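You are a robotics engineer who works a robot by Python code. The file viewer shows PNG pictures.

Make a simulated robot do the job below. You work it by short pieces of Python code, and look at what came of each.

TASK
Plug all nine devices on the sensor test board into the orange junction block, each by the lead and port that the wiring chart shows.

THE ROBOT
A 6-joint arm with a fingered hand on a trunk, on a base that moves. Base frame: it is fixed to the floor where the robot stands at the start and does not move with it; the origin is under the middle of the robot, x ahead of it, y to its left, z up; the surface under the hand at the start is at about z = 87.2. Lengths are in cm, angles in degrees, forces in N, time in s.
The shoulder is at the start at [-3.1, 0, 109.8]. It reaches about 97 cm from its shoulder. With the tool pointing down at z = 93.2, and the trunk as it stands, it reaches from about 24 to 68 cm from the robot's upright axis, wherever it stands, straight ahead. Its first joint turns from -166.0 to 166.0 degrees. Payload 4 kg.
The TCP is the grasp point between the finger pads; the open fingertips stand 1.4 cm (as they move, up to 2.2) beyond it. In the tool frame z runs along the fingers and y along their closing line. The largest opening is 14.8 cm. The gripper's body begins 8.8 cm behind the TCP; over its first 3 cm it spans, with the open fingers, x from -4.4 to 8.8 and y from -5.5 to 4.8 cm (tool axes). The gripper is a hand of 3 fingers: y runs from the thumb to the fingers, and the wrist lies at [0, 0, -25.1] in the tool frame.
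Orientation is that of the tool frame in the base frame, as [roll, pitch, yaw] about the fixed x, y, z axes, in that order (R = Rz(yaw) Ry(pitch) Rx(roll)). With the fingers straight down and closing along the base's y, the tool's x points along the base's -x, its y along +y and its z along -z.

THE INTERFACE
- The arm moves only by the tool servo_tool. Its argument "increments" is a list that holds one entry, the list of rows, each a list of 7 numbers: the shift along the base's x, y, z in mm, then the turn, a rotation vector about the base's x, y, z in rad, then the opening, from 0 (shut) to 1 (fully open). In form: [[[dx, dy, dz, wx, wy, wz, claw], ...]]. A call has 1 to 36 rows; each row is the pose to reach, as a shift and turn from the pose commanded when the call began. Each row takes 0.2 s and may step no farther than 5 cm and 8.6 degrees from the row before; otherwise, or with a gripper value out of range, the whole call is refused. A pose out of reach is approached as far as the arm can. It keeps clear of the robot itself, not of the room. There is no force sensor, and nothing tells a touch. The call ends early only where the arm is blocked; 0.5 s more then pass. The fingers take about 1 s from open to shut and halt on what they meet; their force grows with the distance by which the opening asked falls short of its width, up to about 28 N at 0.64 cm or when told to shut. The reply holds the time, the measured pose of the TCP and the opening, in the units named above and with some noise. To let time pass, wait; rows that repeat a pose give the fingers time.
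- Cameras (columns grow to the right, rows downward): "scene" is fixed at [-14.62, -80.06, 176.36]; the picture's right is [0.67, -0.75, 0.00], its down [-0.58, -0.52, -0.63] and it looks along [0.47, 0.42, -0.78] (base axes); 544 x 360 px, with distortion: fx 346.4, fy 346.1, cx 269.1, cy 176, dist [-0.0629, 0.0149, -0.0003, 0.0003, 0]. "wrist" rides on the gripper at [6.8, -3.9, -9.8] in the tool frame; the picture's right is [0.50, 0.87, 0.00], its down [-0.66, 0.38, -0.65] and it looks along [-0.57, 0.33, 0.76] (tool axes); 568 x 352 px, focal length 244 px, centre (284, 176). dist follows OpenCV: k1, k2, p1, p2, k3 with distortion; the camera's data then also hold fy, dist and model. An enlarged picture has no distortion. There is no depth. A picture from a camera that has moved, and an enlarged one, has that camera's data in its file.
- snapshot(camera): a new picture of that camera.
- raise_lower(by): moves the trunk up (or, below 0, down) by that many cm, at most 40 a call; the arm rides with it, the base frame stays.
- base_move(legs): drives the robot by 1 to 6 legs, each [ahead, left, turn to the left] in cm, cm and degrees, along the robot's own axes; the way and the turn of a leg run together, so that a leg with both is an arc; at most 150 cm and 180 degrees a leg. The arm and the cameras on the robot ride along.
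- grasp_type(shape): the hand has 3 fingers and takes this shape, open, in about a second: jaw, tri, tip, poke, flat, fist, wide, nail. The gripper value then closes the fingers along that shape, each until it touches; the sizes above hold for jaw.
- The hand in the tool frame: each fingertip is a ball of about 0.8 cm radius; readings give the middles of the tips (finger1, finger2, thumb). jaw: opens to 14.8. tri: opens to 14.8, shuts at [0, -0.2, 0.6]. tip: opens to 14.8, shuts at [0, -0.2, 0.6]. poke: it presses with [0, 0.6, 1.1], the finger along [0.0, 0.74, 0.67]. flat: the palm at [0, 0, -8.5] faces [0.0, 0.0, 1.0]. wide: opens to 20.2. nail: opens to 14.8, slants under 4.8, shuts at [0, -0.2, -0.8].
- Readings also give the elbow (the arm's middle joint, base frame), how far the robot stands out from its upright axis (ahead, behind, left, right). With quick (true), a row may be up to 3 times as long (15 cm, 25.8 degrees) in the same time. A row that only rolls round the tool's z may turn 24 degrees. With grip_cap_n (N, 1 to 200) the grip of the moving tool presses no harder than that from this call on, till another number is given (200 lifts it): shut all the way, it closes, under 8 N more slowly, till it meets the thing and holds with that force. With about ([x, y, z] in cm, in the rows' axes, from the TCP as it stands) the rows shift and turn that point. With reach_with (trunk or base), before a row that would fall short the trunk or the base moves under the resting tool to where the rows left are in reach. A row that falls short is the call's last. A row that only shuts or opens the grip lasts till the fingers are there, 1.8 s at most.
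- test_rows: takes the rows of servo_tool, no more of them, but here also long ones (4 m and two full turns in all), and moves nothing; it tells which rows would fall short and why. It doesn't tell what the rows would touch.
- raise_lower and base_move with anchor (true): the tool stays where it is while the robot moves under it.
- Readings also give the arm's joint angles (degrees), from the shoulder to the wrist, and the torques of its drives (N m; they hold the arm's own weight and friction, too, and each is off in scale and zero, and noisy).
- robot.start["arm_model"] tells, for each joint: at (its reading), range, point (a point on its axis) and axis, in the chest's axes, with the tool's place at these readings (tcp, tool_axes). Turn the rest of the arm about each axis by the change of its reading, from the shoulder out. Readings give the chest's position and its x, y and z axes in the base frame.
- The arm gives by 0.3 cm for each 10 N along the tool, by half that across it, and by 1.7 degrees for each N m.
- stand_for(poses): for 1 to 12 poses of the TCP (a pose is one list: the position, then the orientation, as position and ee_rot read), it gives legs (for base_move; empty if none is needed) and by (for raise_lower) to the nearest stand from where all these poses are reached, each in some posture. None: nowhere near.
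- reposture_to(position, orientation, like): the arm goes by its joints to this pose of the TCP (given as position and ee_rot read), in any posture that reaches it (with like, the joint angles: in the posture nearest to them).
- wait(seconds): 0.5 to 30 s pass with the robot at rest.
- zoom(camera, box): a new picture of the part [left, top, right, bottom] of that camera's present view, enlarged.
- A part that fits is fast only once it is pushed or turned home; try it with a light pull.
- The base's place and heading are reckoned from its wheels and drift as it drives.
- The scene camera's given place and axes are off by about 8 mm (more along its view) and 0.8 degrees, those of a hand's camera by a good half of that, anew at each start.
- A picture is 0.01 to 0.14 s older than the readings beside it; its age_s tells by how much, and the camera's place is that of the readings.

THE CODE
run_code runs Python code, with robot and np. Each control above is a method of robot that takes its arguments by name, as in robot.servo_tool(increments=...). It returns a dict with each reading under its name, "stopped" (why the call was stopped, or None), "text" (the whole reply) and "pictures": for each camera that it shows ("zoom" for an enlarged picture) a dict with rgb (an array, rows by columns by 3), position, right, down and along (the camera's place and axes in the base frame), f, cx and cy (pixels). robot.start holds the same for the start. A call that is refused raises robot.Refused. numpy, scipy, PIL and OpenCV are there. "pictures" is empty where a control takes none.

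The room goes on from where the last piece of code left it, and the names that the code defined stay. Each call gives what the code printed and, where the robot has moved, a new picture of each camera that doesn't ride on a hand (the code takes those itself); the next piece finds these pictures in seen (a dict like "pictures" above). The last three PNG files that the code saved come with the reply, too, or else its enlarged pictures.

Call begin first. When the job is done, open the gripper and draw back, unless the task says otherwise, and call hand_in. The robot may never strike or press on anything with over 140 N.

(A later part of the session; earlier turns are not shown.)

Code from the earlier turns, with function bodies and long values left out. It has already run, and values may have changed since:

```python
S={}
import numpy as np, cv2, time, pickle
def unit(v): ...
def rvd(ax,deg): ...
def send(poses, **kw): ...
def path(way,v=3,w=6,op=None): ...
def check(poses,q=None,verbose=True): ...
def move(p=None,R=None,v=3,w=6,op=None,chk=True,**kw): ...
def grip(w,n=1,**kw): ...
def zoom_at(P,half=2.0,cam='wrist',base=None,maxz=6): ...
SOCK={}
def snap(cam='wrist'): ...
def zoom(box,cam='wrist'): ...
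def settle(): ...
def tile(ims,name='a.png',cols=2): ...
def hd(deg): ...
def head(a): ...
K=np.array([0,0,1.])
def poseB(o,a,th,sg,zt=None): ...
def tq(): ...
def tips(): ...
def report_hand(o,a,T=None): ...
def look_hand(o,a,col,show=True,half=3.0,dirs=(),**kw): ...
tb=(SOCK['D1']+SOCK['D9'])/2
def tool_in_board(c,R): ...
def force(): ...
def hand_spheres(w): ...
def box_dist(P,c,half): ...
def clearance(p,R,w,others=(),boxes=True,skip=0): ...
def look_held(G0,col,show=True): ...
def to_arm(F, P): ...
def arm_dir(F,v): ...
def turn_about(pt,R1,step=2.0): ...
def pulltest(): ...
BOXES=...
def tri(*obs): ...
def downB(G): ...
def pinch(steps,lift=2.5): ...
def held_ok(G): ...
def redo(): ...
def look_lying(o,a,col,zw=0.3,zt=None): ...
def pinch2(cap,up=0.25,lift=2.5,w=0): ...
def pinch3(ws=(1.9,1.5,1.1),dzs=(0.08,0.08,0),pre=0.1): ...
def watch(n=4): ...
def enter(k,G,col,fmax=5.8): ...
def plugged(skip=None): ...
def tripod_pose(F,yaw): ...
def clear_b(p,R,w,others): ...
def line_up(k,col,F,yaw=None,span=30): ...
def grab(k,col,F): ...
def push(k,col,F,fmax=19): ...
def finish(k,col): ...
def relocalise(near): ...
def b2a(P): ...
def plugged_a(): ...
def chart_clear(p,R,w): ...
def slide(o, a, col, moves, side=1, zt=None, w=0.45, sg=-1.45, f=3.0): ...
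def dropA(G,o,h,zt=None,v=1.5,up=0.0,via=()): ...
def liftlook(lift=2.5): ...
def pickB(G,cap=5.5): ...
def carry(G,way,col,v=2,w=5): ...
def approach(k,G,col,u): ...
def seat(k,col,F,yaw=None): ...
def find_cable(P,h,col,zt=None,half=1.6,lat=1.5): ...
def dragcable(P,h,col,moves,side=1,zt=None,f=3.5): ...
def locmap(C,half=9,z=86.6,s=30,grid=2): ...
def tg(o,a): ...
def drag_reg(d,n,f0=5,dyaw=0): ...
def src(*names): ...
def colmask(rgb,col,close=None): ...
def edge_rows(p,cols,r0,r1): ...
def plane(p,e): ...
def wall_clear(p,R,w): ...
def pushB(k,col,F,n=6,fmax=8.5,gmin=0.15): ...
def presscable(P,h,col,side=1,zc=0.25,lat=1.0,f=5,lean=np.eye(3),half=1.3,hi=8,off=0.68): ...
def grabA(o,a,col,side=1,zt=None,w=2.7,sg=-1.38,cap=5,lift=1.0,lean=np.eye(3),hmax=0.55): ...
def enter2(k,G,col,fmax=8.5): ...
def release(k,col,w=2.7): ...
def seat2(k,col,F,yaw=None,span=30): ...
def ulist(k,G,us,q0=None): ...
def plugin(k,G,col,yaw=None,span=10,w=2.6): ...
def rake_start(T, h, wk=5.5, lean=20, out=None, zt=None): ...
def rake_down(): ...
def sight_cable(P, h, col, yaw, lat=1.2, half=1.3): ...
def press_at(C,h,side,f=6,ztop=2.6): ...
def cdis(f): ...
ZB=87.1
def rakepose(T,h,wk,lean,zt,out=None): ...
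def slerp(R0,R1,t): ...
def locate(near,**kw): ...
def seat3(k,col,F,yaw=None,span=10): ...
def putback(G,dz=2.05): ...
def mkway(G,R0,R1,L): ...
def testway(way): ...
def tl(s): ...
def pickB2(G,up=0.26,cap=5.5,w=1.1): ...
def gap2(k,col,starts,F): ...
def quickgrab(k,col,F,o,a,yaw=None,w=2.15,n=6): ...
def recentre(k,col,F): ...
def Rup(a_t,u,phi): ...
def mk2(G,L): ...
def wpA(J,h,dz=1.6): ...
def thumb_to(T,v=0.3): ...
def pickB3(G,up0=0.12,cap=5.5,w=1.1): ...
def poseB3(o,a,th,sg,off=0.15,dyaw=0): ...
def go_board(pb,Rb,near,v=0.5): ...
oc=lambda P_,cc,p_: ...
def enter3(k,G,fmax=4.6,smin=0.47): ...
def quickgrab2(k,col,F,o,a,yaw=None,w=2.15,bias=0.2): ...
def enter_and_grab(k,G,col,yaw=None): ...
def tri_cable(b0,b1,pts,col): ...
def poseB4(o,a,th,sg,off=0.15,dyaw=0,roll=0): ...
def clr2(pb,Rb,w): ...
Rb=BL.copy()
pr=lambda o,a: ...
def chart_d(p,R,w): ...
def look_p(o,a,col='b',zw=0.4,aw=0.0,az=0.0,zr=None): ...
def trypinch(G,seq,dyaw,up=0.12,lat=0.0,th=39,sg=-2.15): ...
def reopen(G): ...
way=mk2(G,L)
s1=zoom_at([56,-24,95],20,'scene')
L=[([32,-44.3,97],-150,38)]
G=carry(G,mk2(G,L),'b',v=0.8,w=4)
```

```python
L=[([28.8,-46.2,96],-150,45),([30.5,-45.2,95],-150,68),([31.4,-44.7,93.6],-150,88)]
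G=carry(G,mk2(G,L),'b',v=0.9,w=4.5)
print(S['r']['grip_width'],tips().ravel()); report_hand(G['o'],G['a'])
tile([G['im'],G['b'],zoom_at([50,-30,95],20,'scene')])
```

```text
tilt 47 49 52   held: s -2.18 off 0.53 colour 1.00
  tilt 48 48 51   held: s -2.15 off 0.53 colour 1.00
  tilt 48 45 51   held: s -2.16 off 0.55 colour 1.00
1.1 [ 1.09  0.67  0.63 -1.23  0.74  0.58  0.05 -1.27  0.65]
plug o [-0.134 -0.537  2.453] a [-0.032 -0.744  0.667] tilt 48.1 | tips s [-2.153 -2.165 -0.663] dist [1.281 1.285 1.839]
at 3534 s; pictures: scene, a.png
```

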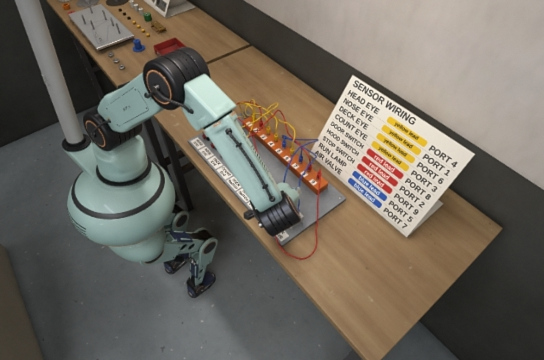

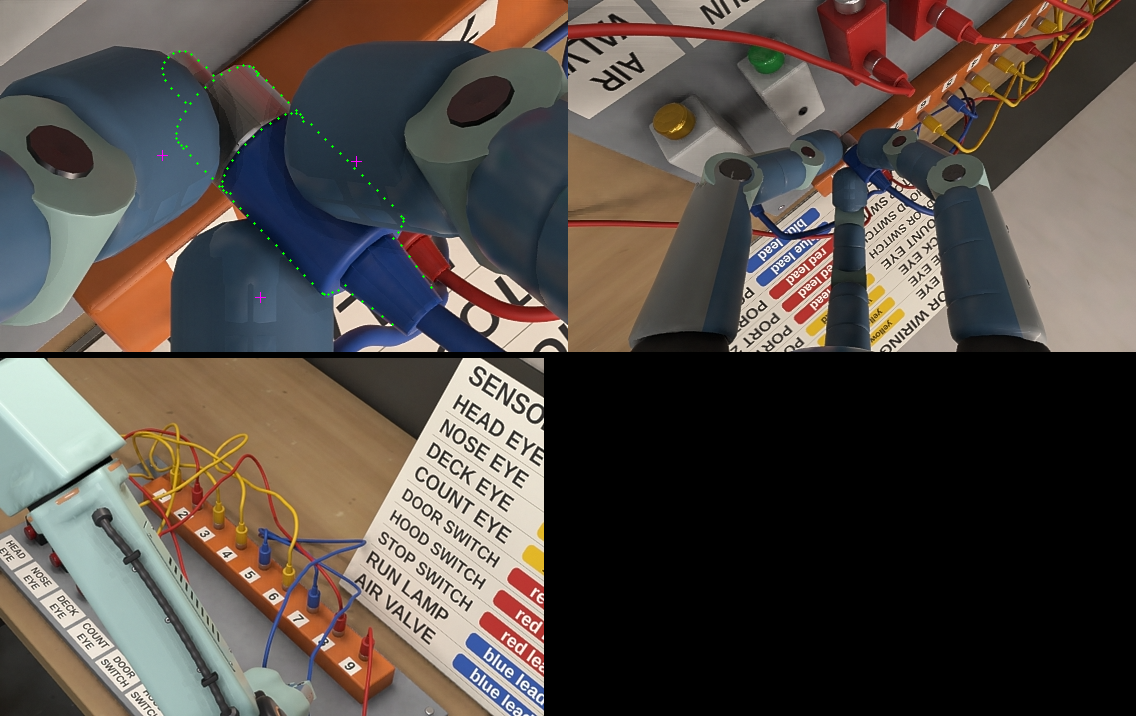

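```python
res=[]
PL=plugged_a()
for lx in(3.0,3.6,4.2,5.0):
  for ly in np.arange(-17,-3.9,1.5):
    for h in(-130,-140,-150,-160,-170,-180,-190):
        o=b2a(tb+Rb@np.array([lx,ly,-2.95+0.68])); a=hd(h)
        nose=float(min(box_dist((o+0.75*a+S['boff'])[None],*b_)[0] for b_ in BOXES[2:]))
        if nose<0.8: continue
        cl=[]
        for dy in(-10,0):
            p,R=poseB(o,rvd(K,dy)@a,41,-2.15,ZB); c_=clearance(p,R,2.5,PL); c_.pop('board'); cl.append(min(c_.values()))
        res.append((min(cl),lx,ly,h,round(nose,1),cl,np.round(o,1).tolist()))
res.sort(key=lambda t:-t[0])
for r_ in res[:25]: print(r_)
```

```text
(-0.6, 3.0, np.float64(-17.0), -130, 0.9, [-0.6, -0.26], [34.5, -45.3, 87.7])
(-0.61, 3.0, np.float64(-15.5), -130, 0.9, [-0.61, -0.35], [34.8, -43.8, 87.7])
(-0.63, 3.0, np.float64(-14.0), -130, 1.3, [-0.63, -0.44], [35.1, -42.3, 87.7])
(-0.65, 3.0, np.float64(-12.5), -130, 1.0, [-0.65, -0.43], [35.4, -40.9, 87.7])
(-0.67, 3.0, np.float64(-11.0), -130, 1.0, [-0.67, -0.17], [35.7, -39.4, 87.7])
(-0.68, 3.0, np.float64(-9.5), -130, 1.0, [-0.68, -0.39], [36.0, -37.9, 87.7])
(-0.7, 3.0, np.float64(-8.0), -130, 1.6, [-0.7, -0.37], [36.2, -36.5, 87.7])
(-0.72, 3.0, np.float64(-6.5), -130, 1.0, [-0.72, -0.35], [36.5, -35.0, 87.7])
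(-0.74, 3.0, np.float64(-5.0), -130, 1.1, [-0.74, -0.24], [36.8, -33.5, 87.7])
(-0.86, 3.0, np.float64(-17.0), -140, 0.8, [-0.86, -0.6], [34.5, -45.3, 87.7])
(-0.88, 3.0, np.float64(-15.5), -140, 0.8, [-0.88, -0.61], [34.8, -43.8, 87.7])
(-0.89, 3.0, np.float64(-14.0), -140, 1.3, [-0.89, -0.63], [35.1, -42.3, 87.7])
(-0.91, 3.0, np.float64(-12.5), -140, 0.9, [-0.91, -0.65], [35.4, -40.9, 87.7])
(-0.93, 3.0, np.float64(-11.0), -140, 0.9, [-0.93, -0.67], [35.7, -39.4, 87.7])
(-0.94, 3.0, np.float64(-12.5), -150, 0.8, [-0.94, -0.91], [35.4, -40.9, 87.7])
(-0.95, 3.0, np.float64(-9.5), -140, 0.9, [-0.95, -0.68], [36.0, -37.9, 87.7])
(-0.97, 3.0, np.float64(-8.0), -140, 1.6, [-0.97, -0.7], [36.2, -36.5, 87.7])
(-0.99, 3.0, np.float64(-8.0), -150, 1.6, [-0.99, -0.97], [36.2, -36.5, 87.7])
(-0.99, 3.0, np.float64(-6.5), -140, 0.9, [-0.99, -0.72], [36.5, -35.0, 87.7])
(-1.0, 3.0, np.float64(-5.0), -140, 1.0, [-1.0, -0.74], [36.8, -33.5, 87.7])
(-1.08, 4.2, np.float64(-17.0), -180, 1.8, [-1.08, -0.73], [35.7, -45.5, 87.7])
(-1.18, 3.0, np.float64(-5.0), -150, 0.9, [-1.18, -1.0], [36.8, -33.5, 87.7])
(-1.18, 3.6, np.float64(-9.5), -190, 1.3, [-1.16, -1.18], [36.5, -38.0, 87.7])
(-1.19, 3.6, np.float64(-17.0), -130, 1.5, [-1.19, -0.69], [35.1, -45.4, 87.7])
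(-1.19, 3.6, np.float64(-9.5), -180, 1.3, [-1.18, -1.19], [36.5, -38.0, 87.7])
at 3534 s; pictures: none, as the robot has not moved
```

```python
def spot(lx,ly,h,th,dy,w=2.4):
    o=b2a(tb+Rb@np.array([lx,ly,-2.95+0.68])); a=hd(h)
    Q=np.array([o+s*a for s in(0,-1,-2.4)])+S['boff']
    nose=min(float(min(box_dist((o+0.75*a+S['boff'])[None],*b_)[0] for b_ in BOXES[2:]))-0.25, float(min(box_dist(Q,*b_).min() for b_ in BOXES[2:]))-0.68)
    p,R=poseB(o,rvd(K,dy)@a,th,-2.15,ZB); H=hand_spheres(w); P=p+H[:,:3]@R.T+S['boff']
    dev=float(min((box_dist(P,*b_)-H[:,3]).min() for b_ in BOXES[2:])); blk=float((box_dist(P,*BOXES[1])-H[:,3]).min())
    c_=clearance(p,R,w,PL,boxes=False); k_=min(c_,key=c_.get)
    return dict(nose=round(nose,2),dev=round(dev,2),blk=round(blk,2),pl=c_[k_]),np.round(o,1)
print(spot(3.0,-8,-150,41,0)); print(spot(3.0,-8,-150,45,0))
res=[]
for lx in(1.0,1.6,2.2,2.8,3.4,4.0):
  for ly in np.arange(-21,-6.9,0.7):
    for h in(-110,-120,-130,-145,-160,-175,-190):
        d,o=spot(lx,ly,h,42,0)
        res.append((min(d.values()),lx,round(ly,1),h,d,o.tolist()))
res.sort(key=lambda t:-t[0])
for r_ in res[:30]: print(r_)
```

```text
({'nose': 0.99, 'dev': 1.05, 'blk': -0.94, 'pl': -0.86}, array([ 36.2, -36.5,  87.7]))
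({'nose': 0.99, 'dev': 0.99, 'blk': -0.85, 'pl': -0.0}, array([ 36.2, -36.5,  87.7]))
(0.11, 2.8, np.float64(-21.0), -190, {'nose': 0.11, 'dev': 0.58, 'blk': 0.16, 'pl': 0.33}, [33.6, -49.2, 87.7])
(0.08, 1.0, np.float64(-20.3), -190, {'nose': 0.25, 'dev': 0.21, 'blk': 1.52, 'pl': 0.08}, [31.9, -48.1, 87.7])
(-0.03, 2.2, np.float64(-20.3), -145, {'nose': 0.13, 'dev': 0.08, 'blk': -0.03, 'pl': 0.26}, [33.1, -48.4, 87.7])
(-0.04, 2.2, np.float64(-19.6), -145, {'nose': 0.56, 'dev': 0.09, 'blk': -0.04, 'pl': 0.38}, [33.2, -47.7, 87.7])
(-0.05, 1.6, np.float64(-20.3), -190, {'nose': 0.24, 'dev': 0.21, 'blk': 1.05, 'pl': -0.05}, [32.5, -48.3, 87.7])
(-0.05, 2.2, np.float64(-18.9), -145, {'nose': -0.03, 'dev': -0.02, 'blk': -0.05, 'pl': 0.57}, [33.4, -47.0, 87.7])
(-0.09, 2.2, np.float64(-14.7), -145, {'nose': 0.06, 'dev': 0.15, 'blk': -0.09, 'pl': 0.58}, [34.2, -42.9, 87.7])
(-0.1, 2.2, np.float64(-14.0), -145, {'nose': 0.65, 'dev': 0.15, 'blk': -0.1, 'pl': 0.39}, [34.3, -42.2, 87.7])
(-0.11, 2.2, np.float64(-13.3), -145, {'nose': 0.07, 'dev': 0.07, 'blk': -0.11, 'pl': 0.27}, [34.4, -41.5, 87.7])
(-0.12, 2.2, np.float64(-20.3), -190, {'nose': 0.34, 'dev': 0.43, 'blk': 0.67, 'pl': -0.12}, [33.1, -48.4, 87.7])
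(-0.13, 2.8, np.float64(-20.3), -190, {'nose': 0.7, 'dev': 0.86, 'blk': 0.15, 'pl': -0.13}, [33.7, -48.5, 87.7])
(-0.14, 2.2, np.float64(-12.6), -145, {'nose': -0.14, 'dev': -0.01, 'blk': -0.11, 'pl': 0.22}, [34.6, -40.8, 87.7])
(-0.15, 2.2, np.float64(-9.1), -145, {'nose': -0.01, 'dev': 0.21, 'blk': -0.15, 'pl': 0.26}, [35.2, -37.4, 87.7])
(-0.16, 2.2, np.float64(-8.4), -145, {'nose': 0.69, 'dev': 0.22, 'blk': -0.16, 'pl': 0.22}, [35.4, -36.7, 87.7])
(-0.16, 2.2, np.float64(-7.7), -145, {'nose': 0.17, 'dev': 0.16, 'blk': -0.16, 'pl': 0.27}, [35.5, -36.0, 87.7])
(-0.17, 2.2, np.float64(-7.0), -145, {'nose': -0.07, 'dev': 0.06, 'blk': -0.17, 'pl': 0.39}, [35.6, -35.3, 87.7])
(-0.19, 2.2, np.float64(-21.0), -190, {'nose': -0.19, 'dev': -0.0, 'blk': 0.67, 'pl': 0.33}, [33.0, -49.1, 87.7])
(-0.2, 2.2, np.float64(-18.2), -145, {'nose': -0.2, 'dev': -0.08, 'blk': -0.05, 'pl': 0.39}, [33.5, -46.3, 87.7])
(-0.2, 2.2, np.float64(-9.8), -145, {'nose': -0.2, 'dev': 0.06, 'blk': -0.14, 'pl': 0.39}, [35.1, -38.1, 87.7])
(-0.21, 2.2, np.float64(-10.5), -145, {'nose': -0.21, 'dev': 0.02, 'blk': -0.13, 'pl': 0.58}, [35.0, -38.8, 87.7])
(-0.22, 2.2, np.float64(-11.9), -145, {'nose': -0.22, 'dev': 0.0, 'blk': -0.12, 'pl': 0.26}, [34.7, -40.1, 87.7])
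(-0.22, 2.2, np.float64(-11.2), -145, {'nose': -0.22, 'dev': 0.01, 'blk': -0.13, 'pl': 0.39}, [34.8, -39.4, 87.7])
(-0.24, 1.6, np.float64(-8.4), -160, {'nose': 0.49, 'dev': 0.34, 'blk': 0.09, 'pl': -0.24}, [34.8, -36.6, 87.7])
(-0.26, 1.0, np.float64(-8.4), -160, {'nose': 0.14, 'dev': -0.26, 'blk': 0.65, 'pl': 0.07}, [34.2, -36.5, 87.7])
(-0.27, 1.0, np.float64(-9.1), -160, {'nose': 0.1, 'dev': -0.27, 'blk': 0.66, 'pl': -0.11}, [34.1, -37.2, 87.7])
(-0.27, 1.6, np.float64(-20.3), -160, {'nose': 0.24, 'dev': 0.19, 'blk': 0.31, 'pl': -0.27}, [32.5, -48.3, 87.7])
(-0.27, 2.2, np.float64(-15.4), -145, {'nose': -0.27, 'dev': 0.03, 'blk': -0.08, 'pl': 0.38}, [34.0, -43.6, 87.7])
(-0.28, 2.2, np.float64(-16.8), -145, {'nose': -0.28, 'dev': -0.06, 'blk': -0.07, 'pl': 0.22}, [33.8, -44.9, 87.7])
(-0.28, 2.2, np.float64(-16.1), -145, {'nose': -0.28, 'dev': -0.05, 'blk': -0.08, 'pl': 0.26}, [33.9, -44.3, 87.7])
(-0.29, 1.6, np.float64(-7.7), -160, {'nose': -0.08, 'dev': -0.2, 'blk': 0.08, 'pl': -0.29}, [34.9, -35.9, 87.7])
at 3534 s; pictures: none, as the robot has not moved
```

```python
def reseat_pose(h,th,lx=0.6,ly=0.0,dz=0.0):
    # tool pose: hand inclined th, body's rear edge over (lx,ly) from the D8 socket, fingertips dz above the housing top
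    R=mk2(dict(o=G['o'],a=np.array([0,-np.sin(np.radians(th)),np.cos(np.radians(th))])),[([0,0,0],h,0)])[0][1]
    m=np.array([0,0.71,0.6]); rear=SOCK['D8']+Rb@np.array([lx,ly,0])
    M=rear+0.35*hd(h)+[0,0,0.75+dz]
    return M-R@m,R
for h in(-150,-160,-170,-180,-190):
    p,R=reseat_pose(h,39); cl=clearance(p-S['boff'],R,1.2,PL); print(h,np.round(p,1),sorted(cl.items(),key=lambda t:t[1])[:4],chart_clear(p,R,1.2))
```

```text
-150 [ 32.1 -44.8  91.7] [('pl6', -0.59), ('blk', 0.04), ('board', 2.99), ('pl7', 3.19)] 6.92
-160 [ 32.1 -44.7  91.7] [('blk', 0.04), ('pl6', 0.36), ('pl15', 2.67), ('board', 2.99)] 5.01
-170 [ 32.1 -44.7  91.7] [('blk', 0.04), ('pl6', 1.19), ('pl15', 2.28), ('pl16', 2.85)] 3.6
-180 [ 32.1 -44.6  91.7] [('blk', 0.04), ('pl6', 1.84), ('pl16', 2.13), ('pl15', 2.4)] 2.73
-190 [ 32.1 -44.6  91.7] [('blk', 0.04), ('pl16', 1.88), ('pl6', 2.33), ('pl7', 2.43)] 2.42
at 3534 s; pictures: none, as the robot has not moved
```

```python
pr_,Rr=reseat_pose(-166,39); pra=b2a(pr_)
way=mk2(G,[([31.8,-44.7,94.8],-155,60),([31,-44.8,94.3],-161,28)])+[(pra+[0,0,2.2],Rr)]
for p,R in way:
    cl=clearance(p,R,1.1,PL); print(np.round(p,1),sorted(cl.items(),key=lambda t:t[1])[:2],chart_clear(p,R,1.1))
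print(check(path(way+[(pra,Rr)],2,5)))
G=carry(G,way,'b',v=1.0,w=5)
report_hand(G['o'],G['a']); print(S['r']['grip_width'],tips().ravel())
tile([G['im'],G['b'],zoom_at([40,-42,95],14,'scene')])
```

```text
[ 31.6 -44.8  97.3] [('pl6', 4.52), ('pl7', 4.67)] 21.96
[ 32.  -44.4  96.6] [('pl6', 3.45), ('pl7', 4.9)] 19.51
[ 31.8 -44.9  93.9] [('pl6', 1.12), ('blk', 2.26)] 4.83
check: worst 0.0 jump 6.6 q end [ 44.  44.   0.  87. -38.  76. -39.]
(np.float64(1.913675479667405e-08), np.float64(6.615487126520776), array([ 43.621,  44.318,   0.   ,  87.179, -37.753,  75.723, -39.277]))
  tilt 47 49 49   held: s -2.19 off 0.54 colour 1.00
  tilt 48 46 48   held: s -2.18 off 0.53 colour 1.00
  tilt 44 51 54   held: s -2.13 off 0.46 colour 1.00
plug o [-0.101 -0.468  2.49 ] a [-0.047 -0.699  0.714] tilt 44.4 | tips s [-2.179 -2.083 -0.761] dist [1.194 1.182 1.864]
1.07 [ 1.09  0.67  0.63 -1.1   0.71  0.66  0.05 -1.27  0.65]
at 3541 s; pictures: scene, a.png
```

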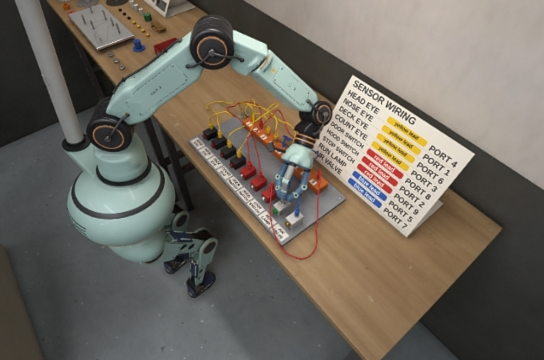

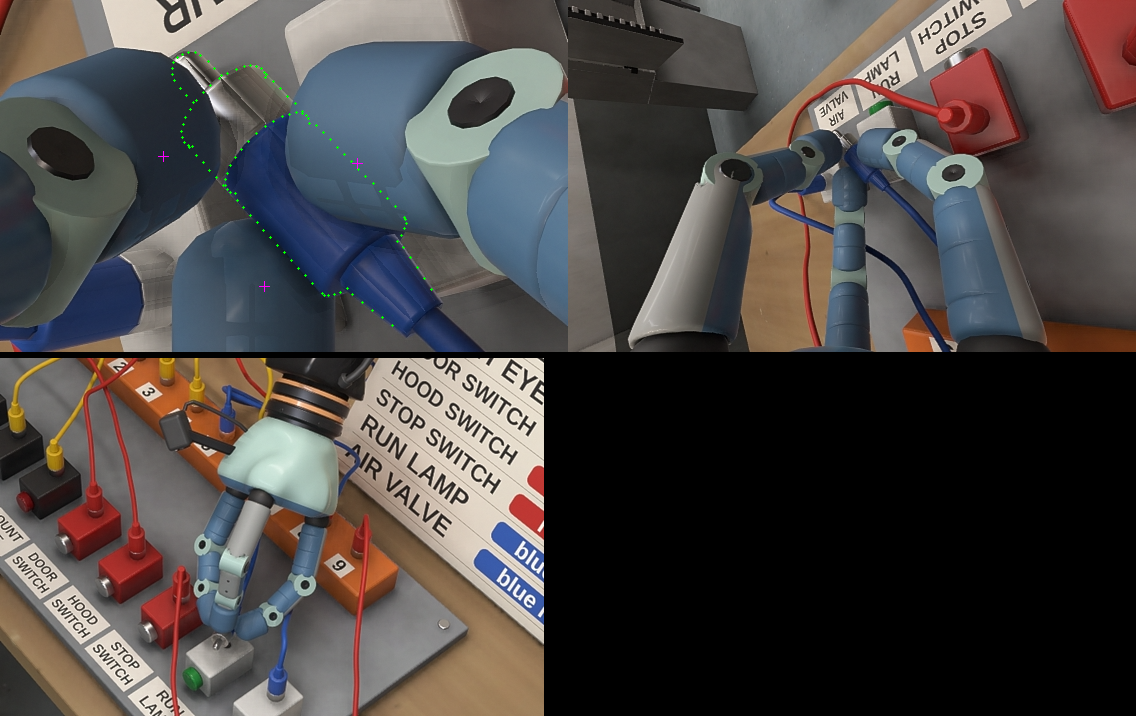

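```python
c,Rc=locate('D8',verbose=True); tp,tR=tool_in_board(c,Rc); print(tp-pr_, b2a(tp)-S['p'])
S['tq0']=tq()
e=(pr_+[0,0,1.0])-tp
if np.linalg.norm(e[:2])>0.6: raise RuntimeError('odd')
move(S['cp']+e,None,v=0.5); settle(); print(np.round(force(),1))
for i in range(8):
    move(S['cp']-[0,0,0.15],None); f=force(); print(i,np.round(f,1),round(S['p'][2]-pra[2],2),S['r']['grip_width'])
    if f[2]>3: break
G=look_held(G,'b'); held_ok(G); tile([G['im'],zoom_at(b2a(SOCK['D8'])+[0,0,1],5,'scene')])
```

```text
rings [] labels ['D8', 'D7', 'D9'] 67 rot [-0.07 -0.1   0.15] shift [ 0.24  0.18 -0.11] res 0.1
[0.351 0.401 1.984] [ 0.142  0.11  -0.198]
[ 0.1 -0.1 -0.1]
0 [0.1 0.1 0.7] 1.09 1.05
1 [-0.2 -0.2 -0.1] 1.0 1.05
2 [-0.1  0.1  0.3] 0.77 1.06
3 [0.  0.1 0.4] 0.75 1.18
4 [0.2 0.2 0.2] 0.62 1.12
5 [0.2 0.5 2.2] 0.39 1.15
6 [-0.1 -0.1  4.8] 0.35 1.02
inl 50 52 spread 0.07 plug o [-0.049 -0.504  2.503] a [-0.04  -0.617  0.786] tilt 38.2 | tips s [-2.199 -2.042 -0.988] dist [1.254 1.265 1.748]
   held: s -2.12 off 0.37 colour 1.00
at 3547 s; pictures: scene, a.png
```

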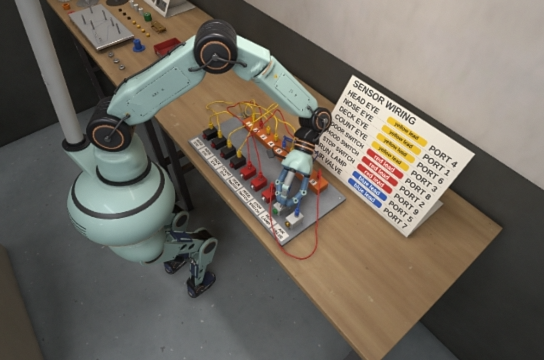

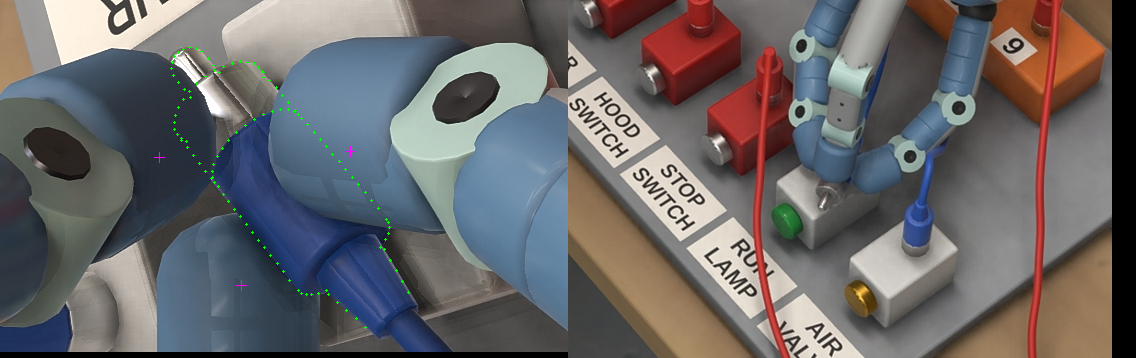

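```python
for i in range(4):
    move(S['cp']-[0,0,0.15],None); f=force(); G=look_held(G,'b',show=False)
    print(i,np.round(f,1),round(S['p'][2]-pra[2],2),S['r']['grip_width'],tips().ravel(),round(np.degrees(np.arccos(G['a'][2]))),end=''); held_ok(G)
    if f[2]>11: break
tile([G['im'],zoom_at(b2a(SOCK['D8'])+[0,0,1],5,'scene')])
```

```text
0 [-0.8 -0.1  5.7] 0.33 1.09 [ 1.24  0.54  0.59 -1.17  0.48  0.62  0.05 -1.27  0.65] 38   held: s -2.10 off 0.33 colour 1.00
1 [-1.4 -0.3  7.7] 0.31 1.09 [ 1.21  0.46  0.42 -1.17  0.48  0.62  0.05 -1.27  0.65] 38   held: s -2.13 off 0.38 colour 1.00
2 [-1.6 -0.4 12.1] 0.36 1.08 [ 1.11  0.43  0.58 -1.17  0.48  0.62  0.05 -1.27  0.65] 38   held: s -2.11 off 0.33 colour 1.00
at 3548 s; pictures: scene, a.png
```

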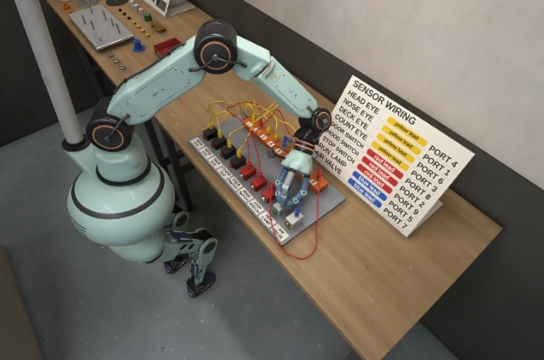

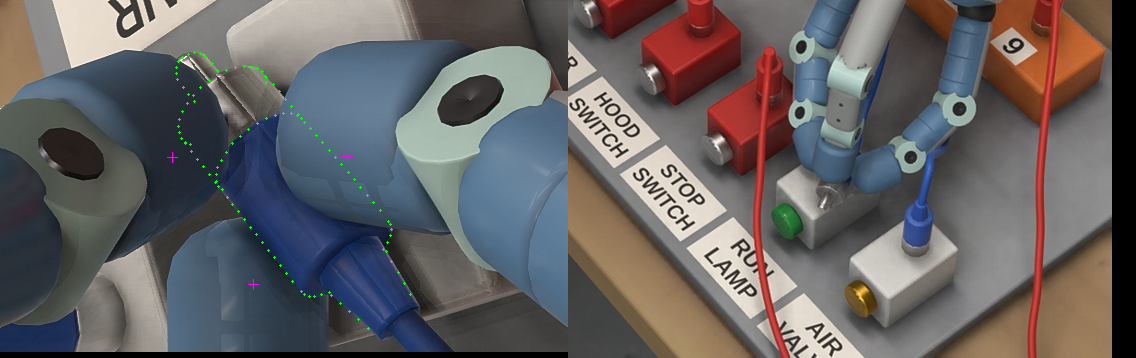

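```python
for i in range(3):
    grip(1.1,10); settle(); f=force(); G=look_held(G,'b',show=False)
    print(i,np.round(f,1),round(S['p'][2]-pra[2],2),S['r']['grip_width'],tips().ravel(),round(np.degrees(np.arccos(G['a'][2]))),end=''); held_ok(G)
tile([G['im'],zoom_at(b2a(SOCK['D8'])+[0,0,1],5,'scene')])
```

```text
0 [-3.2 -1.1 15.4] 0.26 1.13 [ 1.27  0.62  0.65 -1.18  0.69  0.57  0.05 -1.27  0.65] 38   held: s -2.12 off 0.22 colour 1.00
1 [-3.5 -1.4 15.3] 0.27 1.12 [ 1.27  0.62  0.65 -1.18  0.69  0.57  0.05 -1.27  0.65] 37   held: s -2.12 off 0.23 colour 1.00
2 [-2.8 -0.1 16.8] 0.27 1.09 [ 1.27  0.62  0.65 -1.18  0.69  0.57  0.05 -1.27  0.65] 36   held: s -2.13 off 0.22 colour 1.00
at 3557 s; pictures: scene, a.png
```

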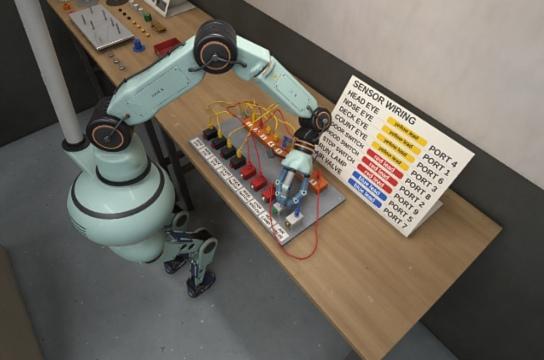

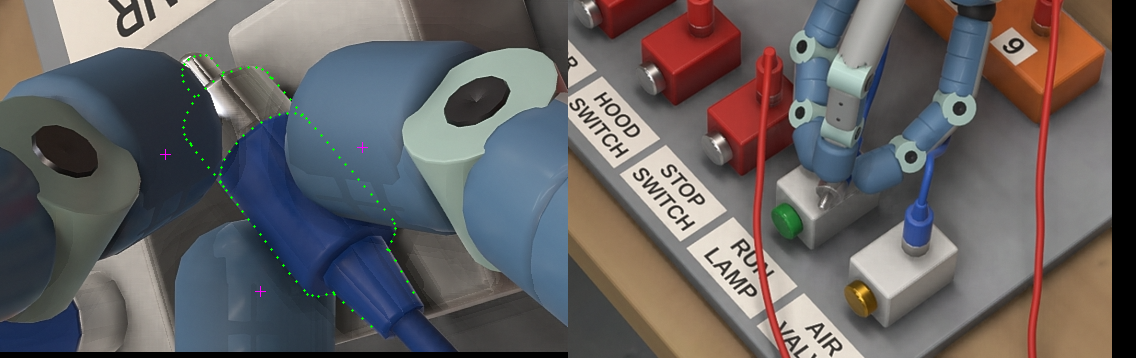

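```python
move(S['cp']+[0,0,0.8],None,v=0.4); print(np.round(force(),1)); move(S['cp']+[0,0,1.8],None,v=0.8); settle()
G=look_held(G,'b'); ok=held_ok(G); print(S['r']['grip_width'],tips().ravel())
way=mk2(G,[([31,-44.8,94.3],-161,28),([31.4,-44.7,94.6],-155,60),([31.4,-44.6,93.5],-150,88)])
for p,R in way:
    cl=clearance(p,R,1.1,PL); print(np.round(p,1),sorted(cl.items(),key=lambda t:t[1])[:2],chart_clear(p,R,1.1))
print(check(path(way,2,5)))
tile([G['im'],G['b']])
```

```text
[-2.6 -0.1  8.1]
inl 45 47 spread 0.02 plug o [-0.097 -0.571  2.465] a [-0.023 -0.672  0.74 ] tilt 42.2 | tips s [-2.303 -2.162 -0.878] dist [1.214 1.306 1.742]
   held: s -2.23 off 0.53 colour 1.00
1.13 [ 1.09  0.64  0.49 -1.19  0.43  0.42  0.05 -1.27  0.65]
[ 32.3 -44.3  96.4] [('pl6', 3.21), ('blk', 4.88)] 18.25
[ 31.4 -44.7  97.1] [('pl6', 4.3), ('pl7', 4.77)] 21.75
[ 30.4 -45.2  95.8] [('pl7', 3.38), ('blk', 3.71)] 23.15
check: worst 0.0 jump 6.8 q end [  83.   39.    0.   94.   45.   76. -140.]
(np.float64(2.6048301752161243e-08), np.float64(6.838033135090427), array([  82.629,   38.909,    0.   ,   93.519,   45.188,   75.59 , -139.656]))
at 3560 s; pictures: scene, a.png
```

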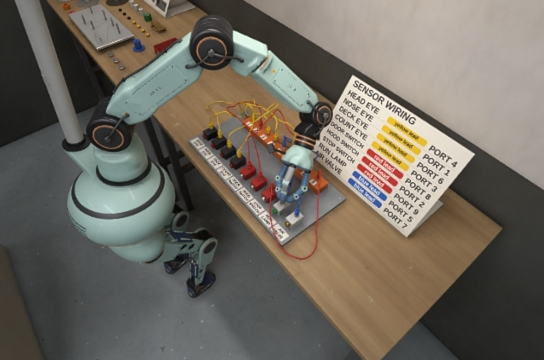

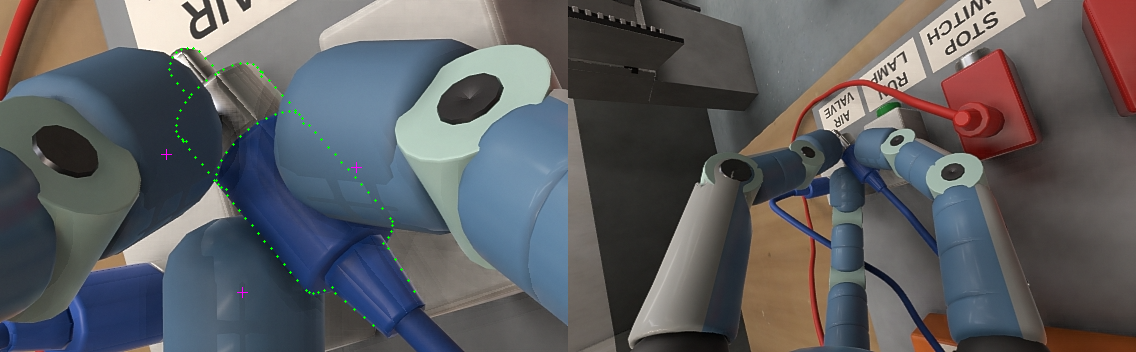

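```python
def nomoff(G):
    P=G['o']-2.15*G['a']; d=P-np.array([0,0.72,0.6]); n=unit(np.array([0,G['a'][2],-G['a'][1]])); return round(float(d@n),2), round(float(-2.15-d@G['a']),2)
ims=[]
for i in range(3):
    if i: grip(1.1,3); settle()
    G=look_held(G,'b',show=False); print(S['r']['grip_width'],tips().ravel(),round(np.degrees(np.arccos(G['a'][2]))),nomoff(G),end=''); held_ok(G)
    ims.append(zoom([224,115,354,196]))
tile(ims)
```

```text
1.13 [ 1.09  0.64  0.49 -1.19  0.43  0.42  0.05 -1.27  0.65] 42 (0.3, -2.25)   held: s -2.23 off 0.54 colour 1.00
1.09 [ 1.04  0.72  0.64 -1.22  0.66  0.55  0.05 -1.27  0.65] 41 (0.51, -2.26)   held: s -2.25 off 0.54 colour 1.00
1.07 [ 1.23  0.87  0.64 -1.1   0.64  0.58  0.05 -1.27  0.65] 40 (0.44, -2.12)   held: s -2.14 off 0.40 colour 1.00
at 3563 s; pictures: scene, a.png
```

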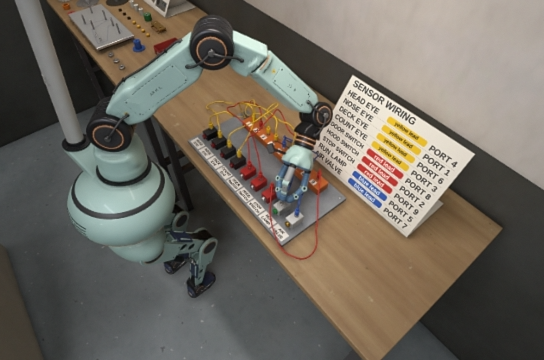

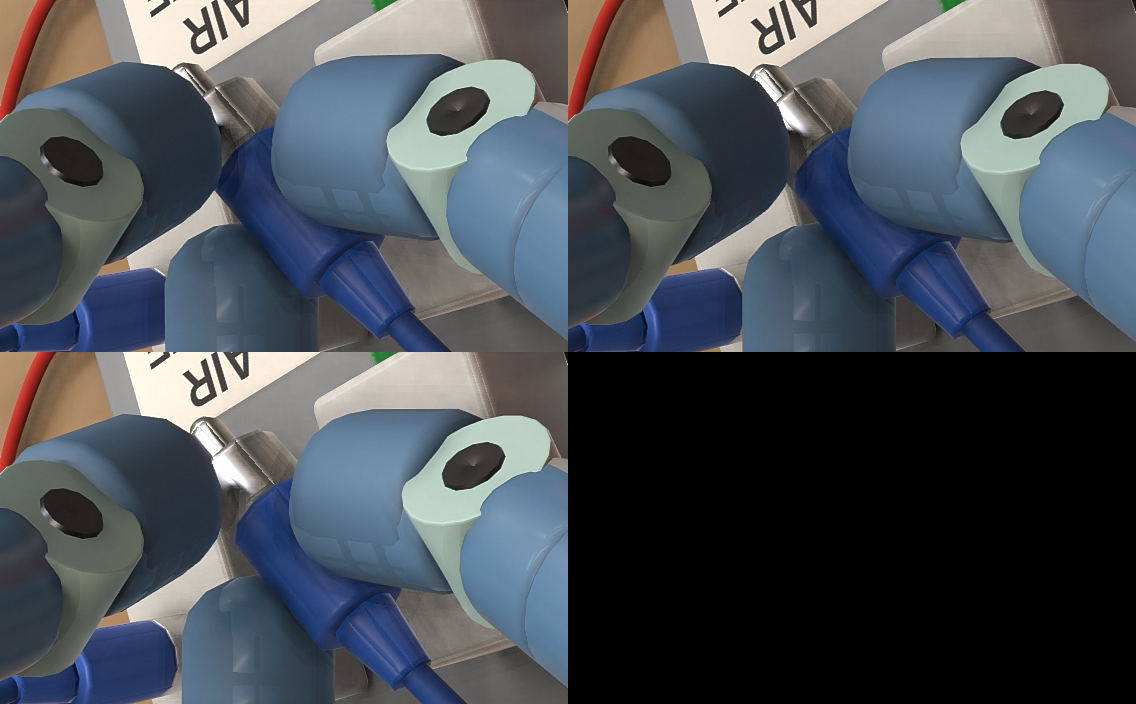

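```python
S['tq0']=tq()
move(S['cp']-[0,0,S['p'][2]-pra[2]-0.9],None,v=0.6); settle()
for i in range(8):
    move(S['cp']-[0,0,0.13],None); f=force(); print(i,np.round(f,1),round(S['p'][2]-pra[2],2),end=' | ')
    if f[2]>3: break
G=look_held(G,'b',show=False); print(nomoff(G),tips().ravel()); im0=G['im']
grip(1.55,2,grip_cap_n=200); settle(); S['usepinch']=False
G=look_hand(G['o'],G['a'],'b'); print(nomoff(G),np.round(force(),1),round(S['p'][2]-pra[2],2)); tl('open')
tile([im0,G['im'],zoom_at(b2a(SOCK['D8'])+[0,0,1],5,'scene')])
```

```text
0 [-0.2 -0.3  0.2] 0.87 | 1 [ 0.  -0.4  0.1] 0.69 | 2 [ 0.2 -0.1  0.7] 0.57 | 3 [-0.8 -0.2  2.1] 0.41 | 4 [-0.7 -0.7  3.5] 0.32 | (0.3, -2.25) [ 1.16  0.61  0.61 -1.2   0.56  0.48  0.05 -1.27  0.65]
inl 64 69 plug o [-0.022 -0.335  2.389] a [-0.038 -0.618  0.785] tilt 38.2 | tips s [-2.22  -2.161 -0.613] dist [1.206 1.36  2.116]
(0.28, -2.06) [-2.  -0.9  5.3] 0.41
open     1.59 [ 1.23  0.78  0.5  -1.28  0.85  0.51  0.02 -1.62  0.6 ]
at 3569 s; pictures: scene, a.png
```

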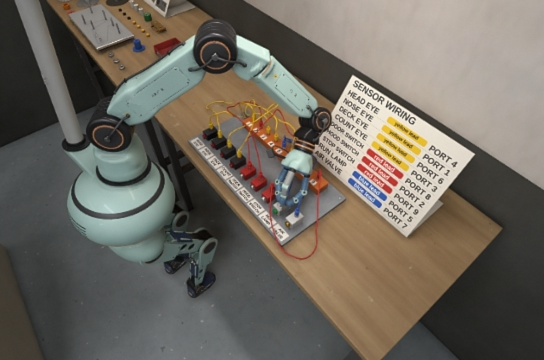

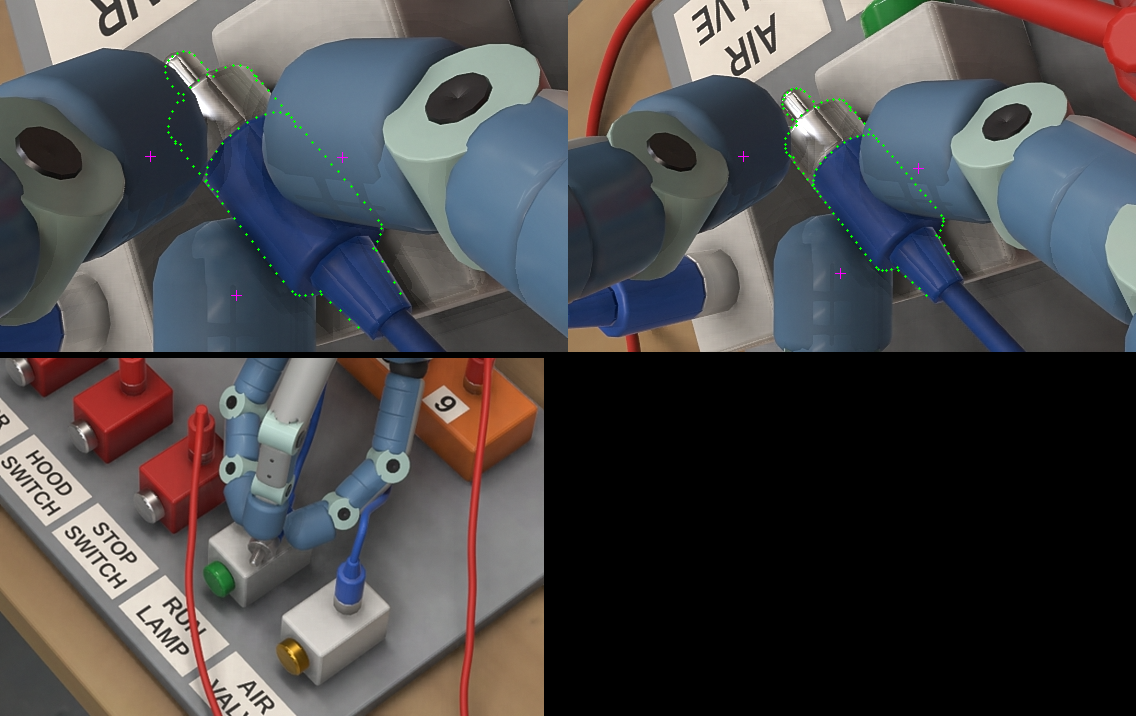

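```python
grip(1.95,2,grip_cap_n=200); move(S['cp']+[0,0,0.15],None); settle()
c,Rc=locate('D8',verbose=False); tp,tR=tool_in_board(c,Rc); upt=tR.T@K
prz=lambda o,a:[((tp+tR@(o-2.2*a))[2]-SOCK['D8'][2]-0.68)*0.3]
G=look_hand(G['o'],G['a'],'b',prior=prz); print(nomoff(G),np.round(force(),1),round(S['p'][2]-pra[2],2)); tl('open')
o5=tp+tR@G['o']; a5=tR@G['a']; print(np.round(Rb.T@(o5-SOCK['D8']),2),head(a5),a5[2],tp-pr_)
tile([G['im'],zoom_at(b2a(SOCK['D8'])+[0,0,1],5,'scene')])
```

```text
inl 81 86 plug o [-0.116 -0.205  2.511] a [-0.06  -0.591  0.805] tilt 36.4 | tips s [-2.291 -2.167 -0.532] dist [1.588 1.417 2.392]
(0.39, -2.09) [-0.1 -0.8  2.8] 0.57
open     1.89 [ 1.59  0.91  0.61 -1.39  0.99  0.6  -0.03 -1.82  0.67]
[-1.58 -1.12  0.55] -161.77617440894912 -0.04818010726863201 [-0.047  0.011  0.299]
at 3571 s; pictures: scene, a.png
```

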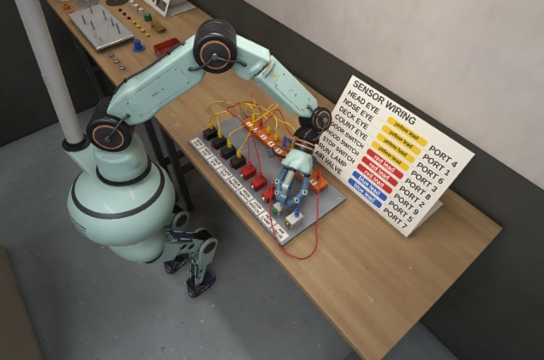

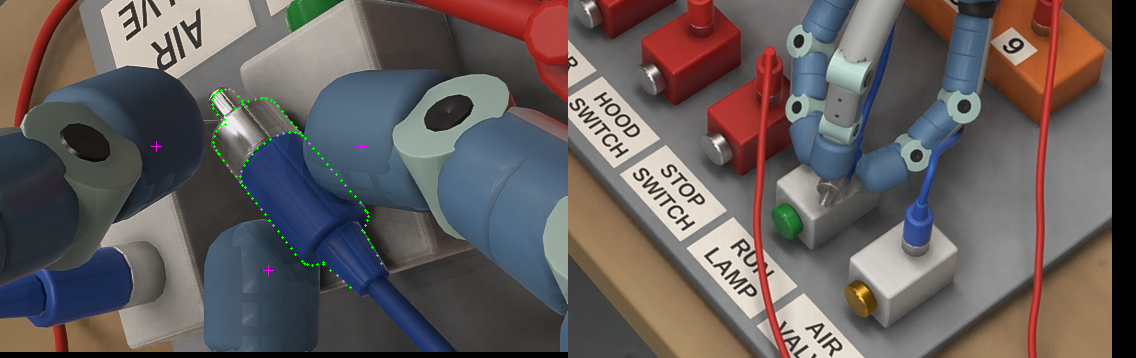

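```python
dp=S['cR']@np.array([-0.02,0,0])+[0,0,-0.1]
send([(S['cp']+dp*0.3,S['cR'],1.1/14.8),(S['cp']+dp,S['cR'],1.1/14.8),(S['cp']+dp,S['cR'],1.1/14.8)],grip_cap_n=3); tl('pinch'); print(np.round(force(),1))
S['usepinch']=True
G=look_held(G,'b'); print(nomoff(G)); held_ok(G); tile([G['im']])
```

```text
pinch    1.44 [ 1.25  0.64  0.52 -1.3   0.58  0.57 -0.05 -1.26  0.52]
[ 0.  -0.4 -0.1]
inl 47 49 spread 0.0 plug o [-0.304 -0.444  2.558] a [-0.124 -0.565  0.816] tilt 35.3 | tips s [-2.468 -2.077 -1.233] dist [1.286 1.297 1.834]
(0.16, -2.29)
   held: s -2.27 off 0.28 colour 1.00
at 3572 s; pictures: scene, a.png
```

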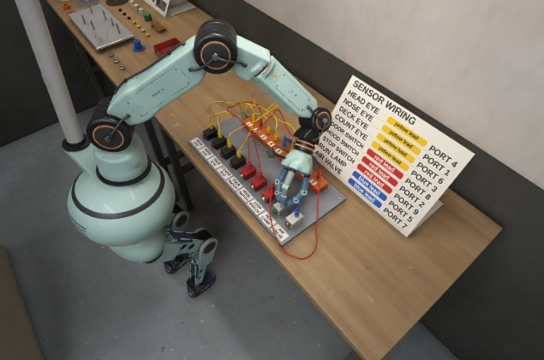

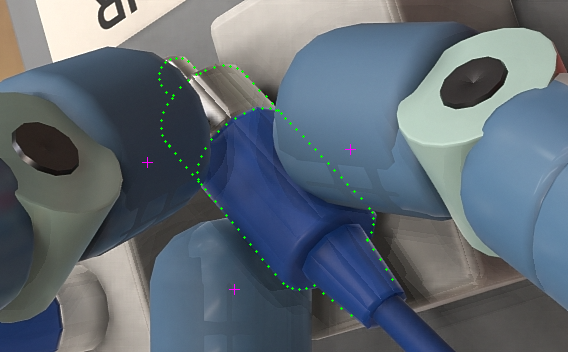

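```python
z_low=S['cp'].copy()
def reclose(w,cap=3,dz=0.0,n=2,wo=1.9):
    send([(z_low+[0,0,0.1],S['cR'],wo/14.8)]*2,grip_cap_n=200); settle()
    P=z_low+[0,0,dz]
    send([(P,S['cR'],w/14.8)]*n,grip_cap_n=cap); tl('w%.2f c%g'%(w,cap)); grip(w,3); tl('  later')
reclose(1.25)
G=look_held(G,'b'); print(nomoff(G)); held_ok(G); tile([G['im']])
```

```text
w1.25 c3 1.64 [ 1.42  0.73  0.45 -1.24  0.58  0.53  0.02 -1.47  0.49]
  later  1.56 [ 1.42  0.73  0.45 -1.24  0.58  0.53 -0.01 -1.22  0.5 ]
inl 43 47 spread 0.11 plug o [-0.316 -0.417  2.321] a [-0.188 -0.568  0.801] tilt 36.8 | tips s [-2.478 -1.828 -1.061] dist [1.301 1.31  1.712]
(0.07, -2.08)
   held: s -2.15 off 0.18 colour 1.00
at 3575 s; pictures: scene, a.png
```

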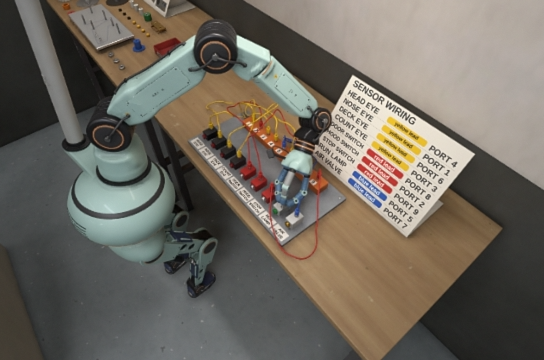

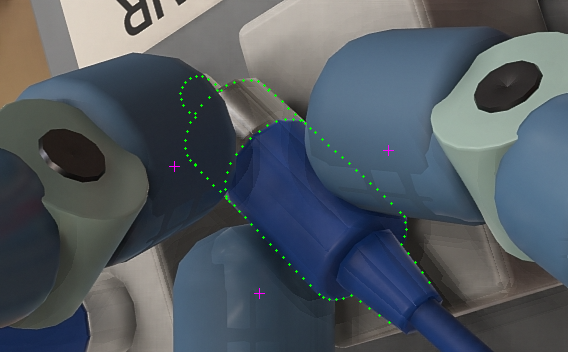

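```python
def reclose2(w,cap=3,dz=0.08,wm=1.56,side=0.0):
    sh=side*S['cR'][:,0]
    send([(z_low+sh+[0,0,0.35],S['cR'],1.95/14.8)]*2,grip_cap_n=200); settle(); tl('open'); print(np.round(force(),1))
    send([(z_low+sh+[0,0,0.25],S['cR'],wm/14.8)]*2,grip_cap_n=200); tl('mid')
    send([(z_low+sh+[0,0,dz],S['cR'],wm/14.8)]*2); tl('low'); print(np.round(force(),1))
    send([(z_low+sh+[0,0,dz],S['cR'],w/14.8)]*2,grip_cap_n=cap); tl('w%.2f c%g'%(w,cap)); grip(w,3); tl('  later')
reclose2(1.2,wm=1.6)
G=look_held(G,'b'); print(nomoff(G)); held_ok(G); tile([G['im'],zoom_at(b2a(SOCK['D8'])+[0,0,1],5,'scene')])
```

```text
open     1.99 [ 1.54  0.89  0.59 -1.55  0.87  0.59  0.06 -1.73  0.64]
[-0.  -0.3  0.3]
mid      1.57 [ 1.4   0.85  0.67 -1.45  0.94  0.64 -0.01 -1.66  0.63]
low      1.58 [ 1.51  0.77  0.65 -1.41  0.78  0.62 -0.01 -1.66  0.63]
[-0.2 -0.8  0.3]
w1.20 c3 1.56 [ 1.3   0.6   0.52 -1.44  0.69  0.48 -0.02 -1.11  0.35]
  later  1.5 [ 1.3   0.6   0.52 -1.44  0.69  0.48  0.   -1.25  0.53]
inl 40 46 spread 0.01 plug o [-0.426 -0.322  2.355] a [-0.171 -0.58   0.796] tilt 37.2 | tips s [-2.292 -1.907 -0.988] dist [1.395 1.39  1.843]
(0.19, -2.08)
   held: s -2.10 off 0.31 colour 1.00
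at 3579 s; pictures: scene, a.png
```

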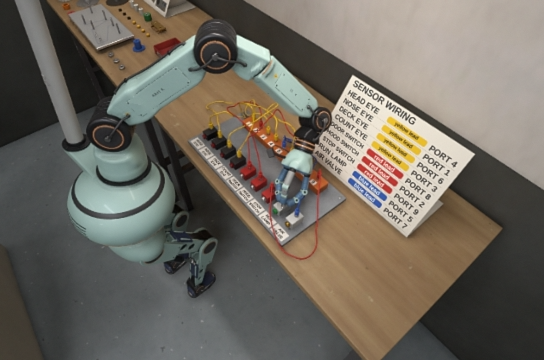

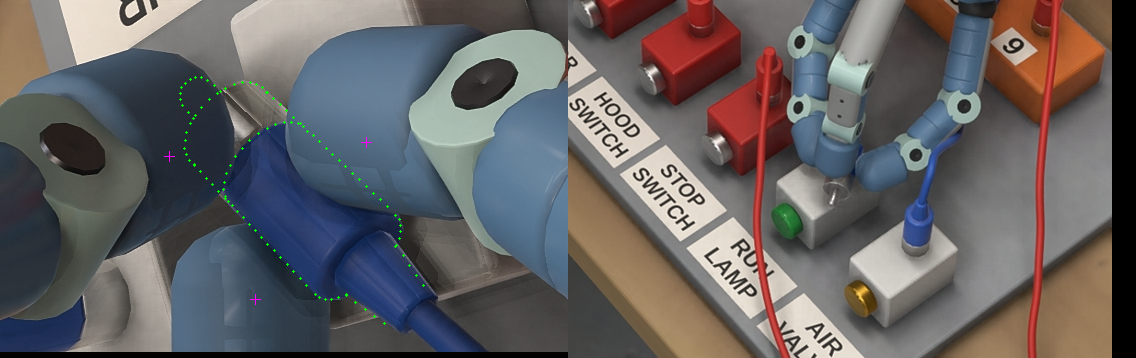

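```python
def reclose3(w,cap=8,dz=0.1,wo=2.2,up=0.42,side=0.0):
    sh=side*S['cR'][:,0]
    send([(z_low+sh+[0,0,up],S['cR'],wo/14.8)]*2,grip_cap_n=200); settle(); tl('open'); print(np.round(force(),1))
    Go=look_hand(G['o'],G['a'],'b',prior=lambda o,a:[((tp+[0,0,0]+tR@(o-2.2*a))[2]+(S['cp'][2]-z_low[2]-0.1)-SOCK['D8'][2]-0.68)*0.3]); print(nomoff(Go))
    return Go
Go=reclose3(1.1)
tile([Go['im'],zoom_at(b2a(SOCK['D8'])+[0,0,1],5,'scene')])
```

```text
open     2.28 [ 1.63  0.99  0.59 -1.55  0.91  0.49  0.   -1.96  0.64]
[-0.1 -0.5  0.2]
inl 71 80 plug o [-0.565  0.127  2.357] a [-0.33  -0.602  0.728] tilt 43.3 | tips s [-2.529 -1.505 -0.18 ] dist [1.514 1.675 2.756]
(0.66, -1.82)
at 3581 s; pictures: scene, a.png
```

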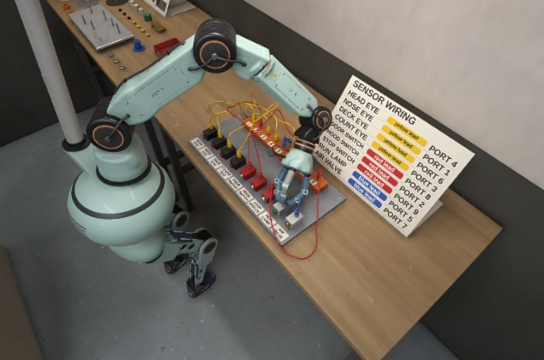

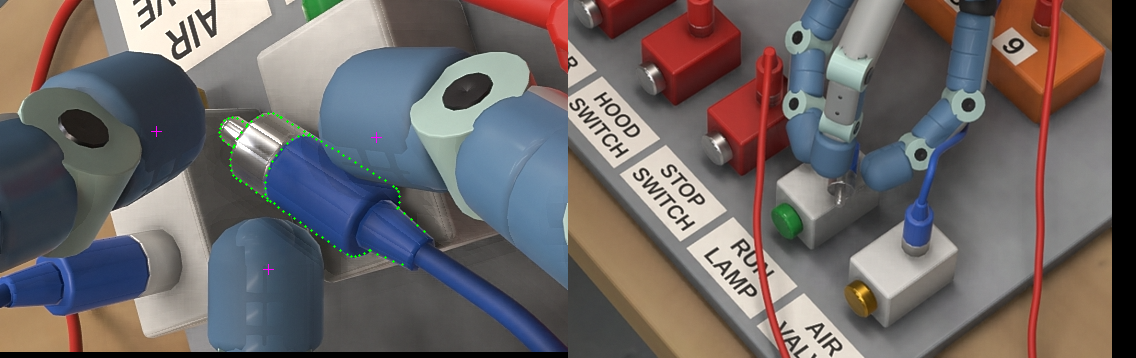

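```python
sh=-0.15*hd(-166)+0.08*S['cR'][:,0]
P=z_low+sh+[0,0,0.1]
send([(P+[0,0,0.12],S['cR'],2.2/14.8)]); settle()
send([(P,S['cR'],1.1/14.8)]*2,grip_cap_n=8); tl('fast'); grip(1.1,2); tl('later'); print(np.round(force(),1))
G=look_held(dict(G,o=np.array([-0.3,-0.35,2.35]),a=unit([-0.15,-0.6,0.78])),'b'); print(nomoff(G)); held_ok(G); tile([G['im'],zoom_at(b2a(SOCK['D8'])+[0,0,1],5,'scene')])
```

```text
fast     1.44 [ 1.24  0.33  0.51 -1.35  0.54  0.59  0.02 -0.72  0.3 ]
later    1.44 [ 1.24  0.33  0.51 -1.34  0.47  0.5   0.07 -0.74  0.27]
[ 0.1 -0.4 -0.1]
inl 31 33 spread 0.09 plug o [-0.444 -0.638  2.226] a [-0.194 -0.624  0.756] tilt 40.8 | tips s [-2.23  -1.824 -1.516] dist [1.321 1.298 1.342]
(-0.01, -2.16)
   held: s -2.03 off 0.29 colour 1.00
at 3583 s; pictures: scene, a.png
```

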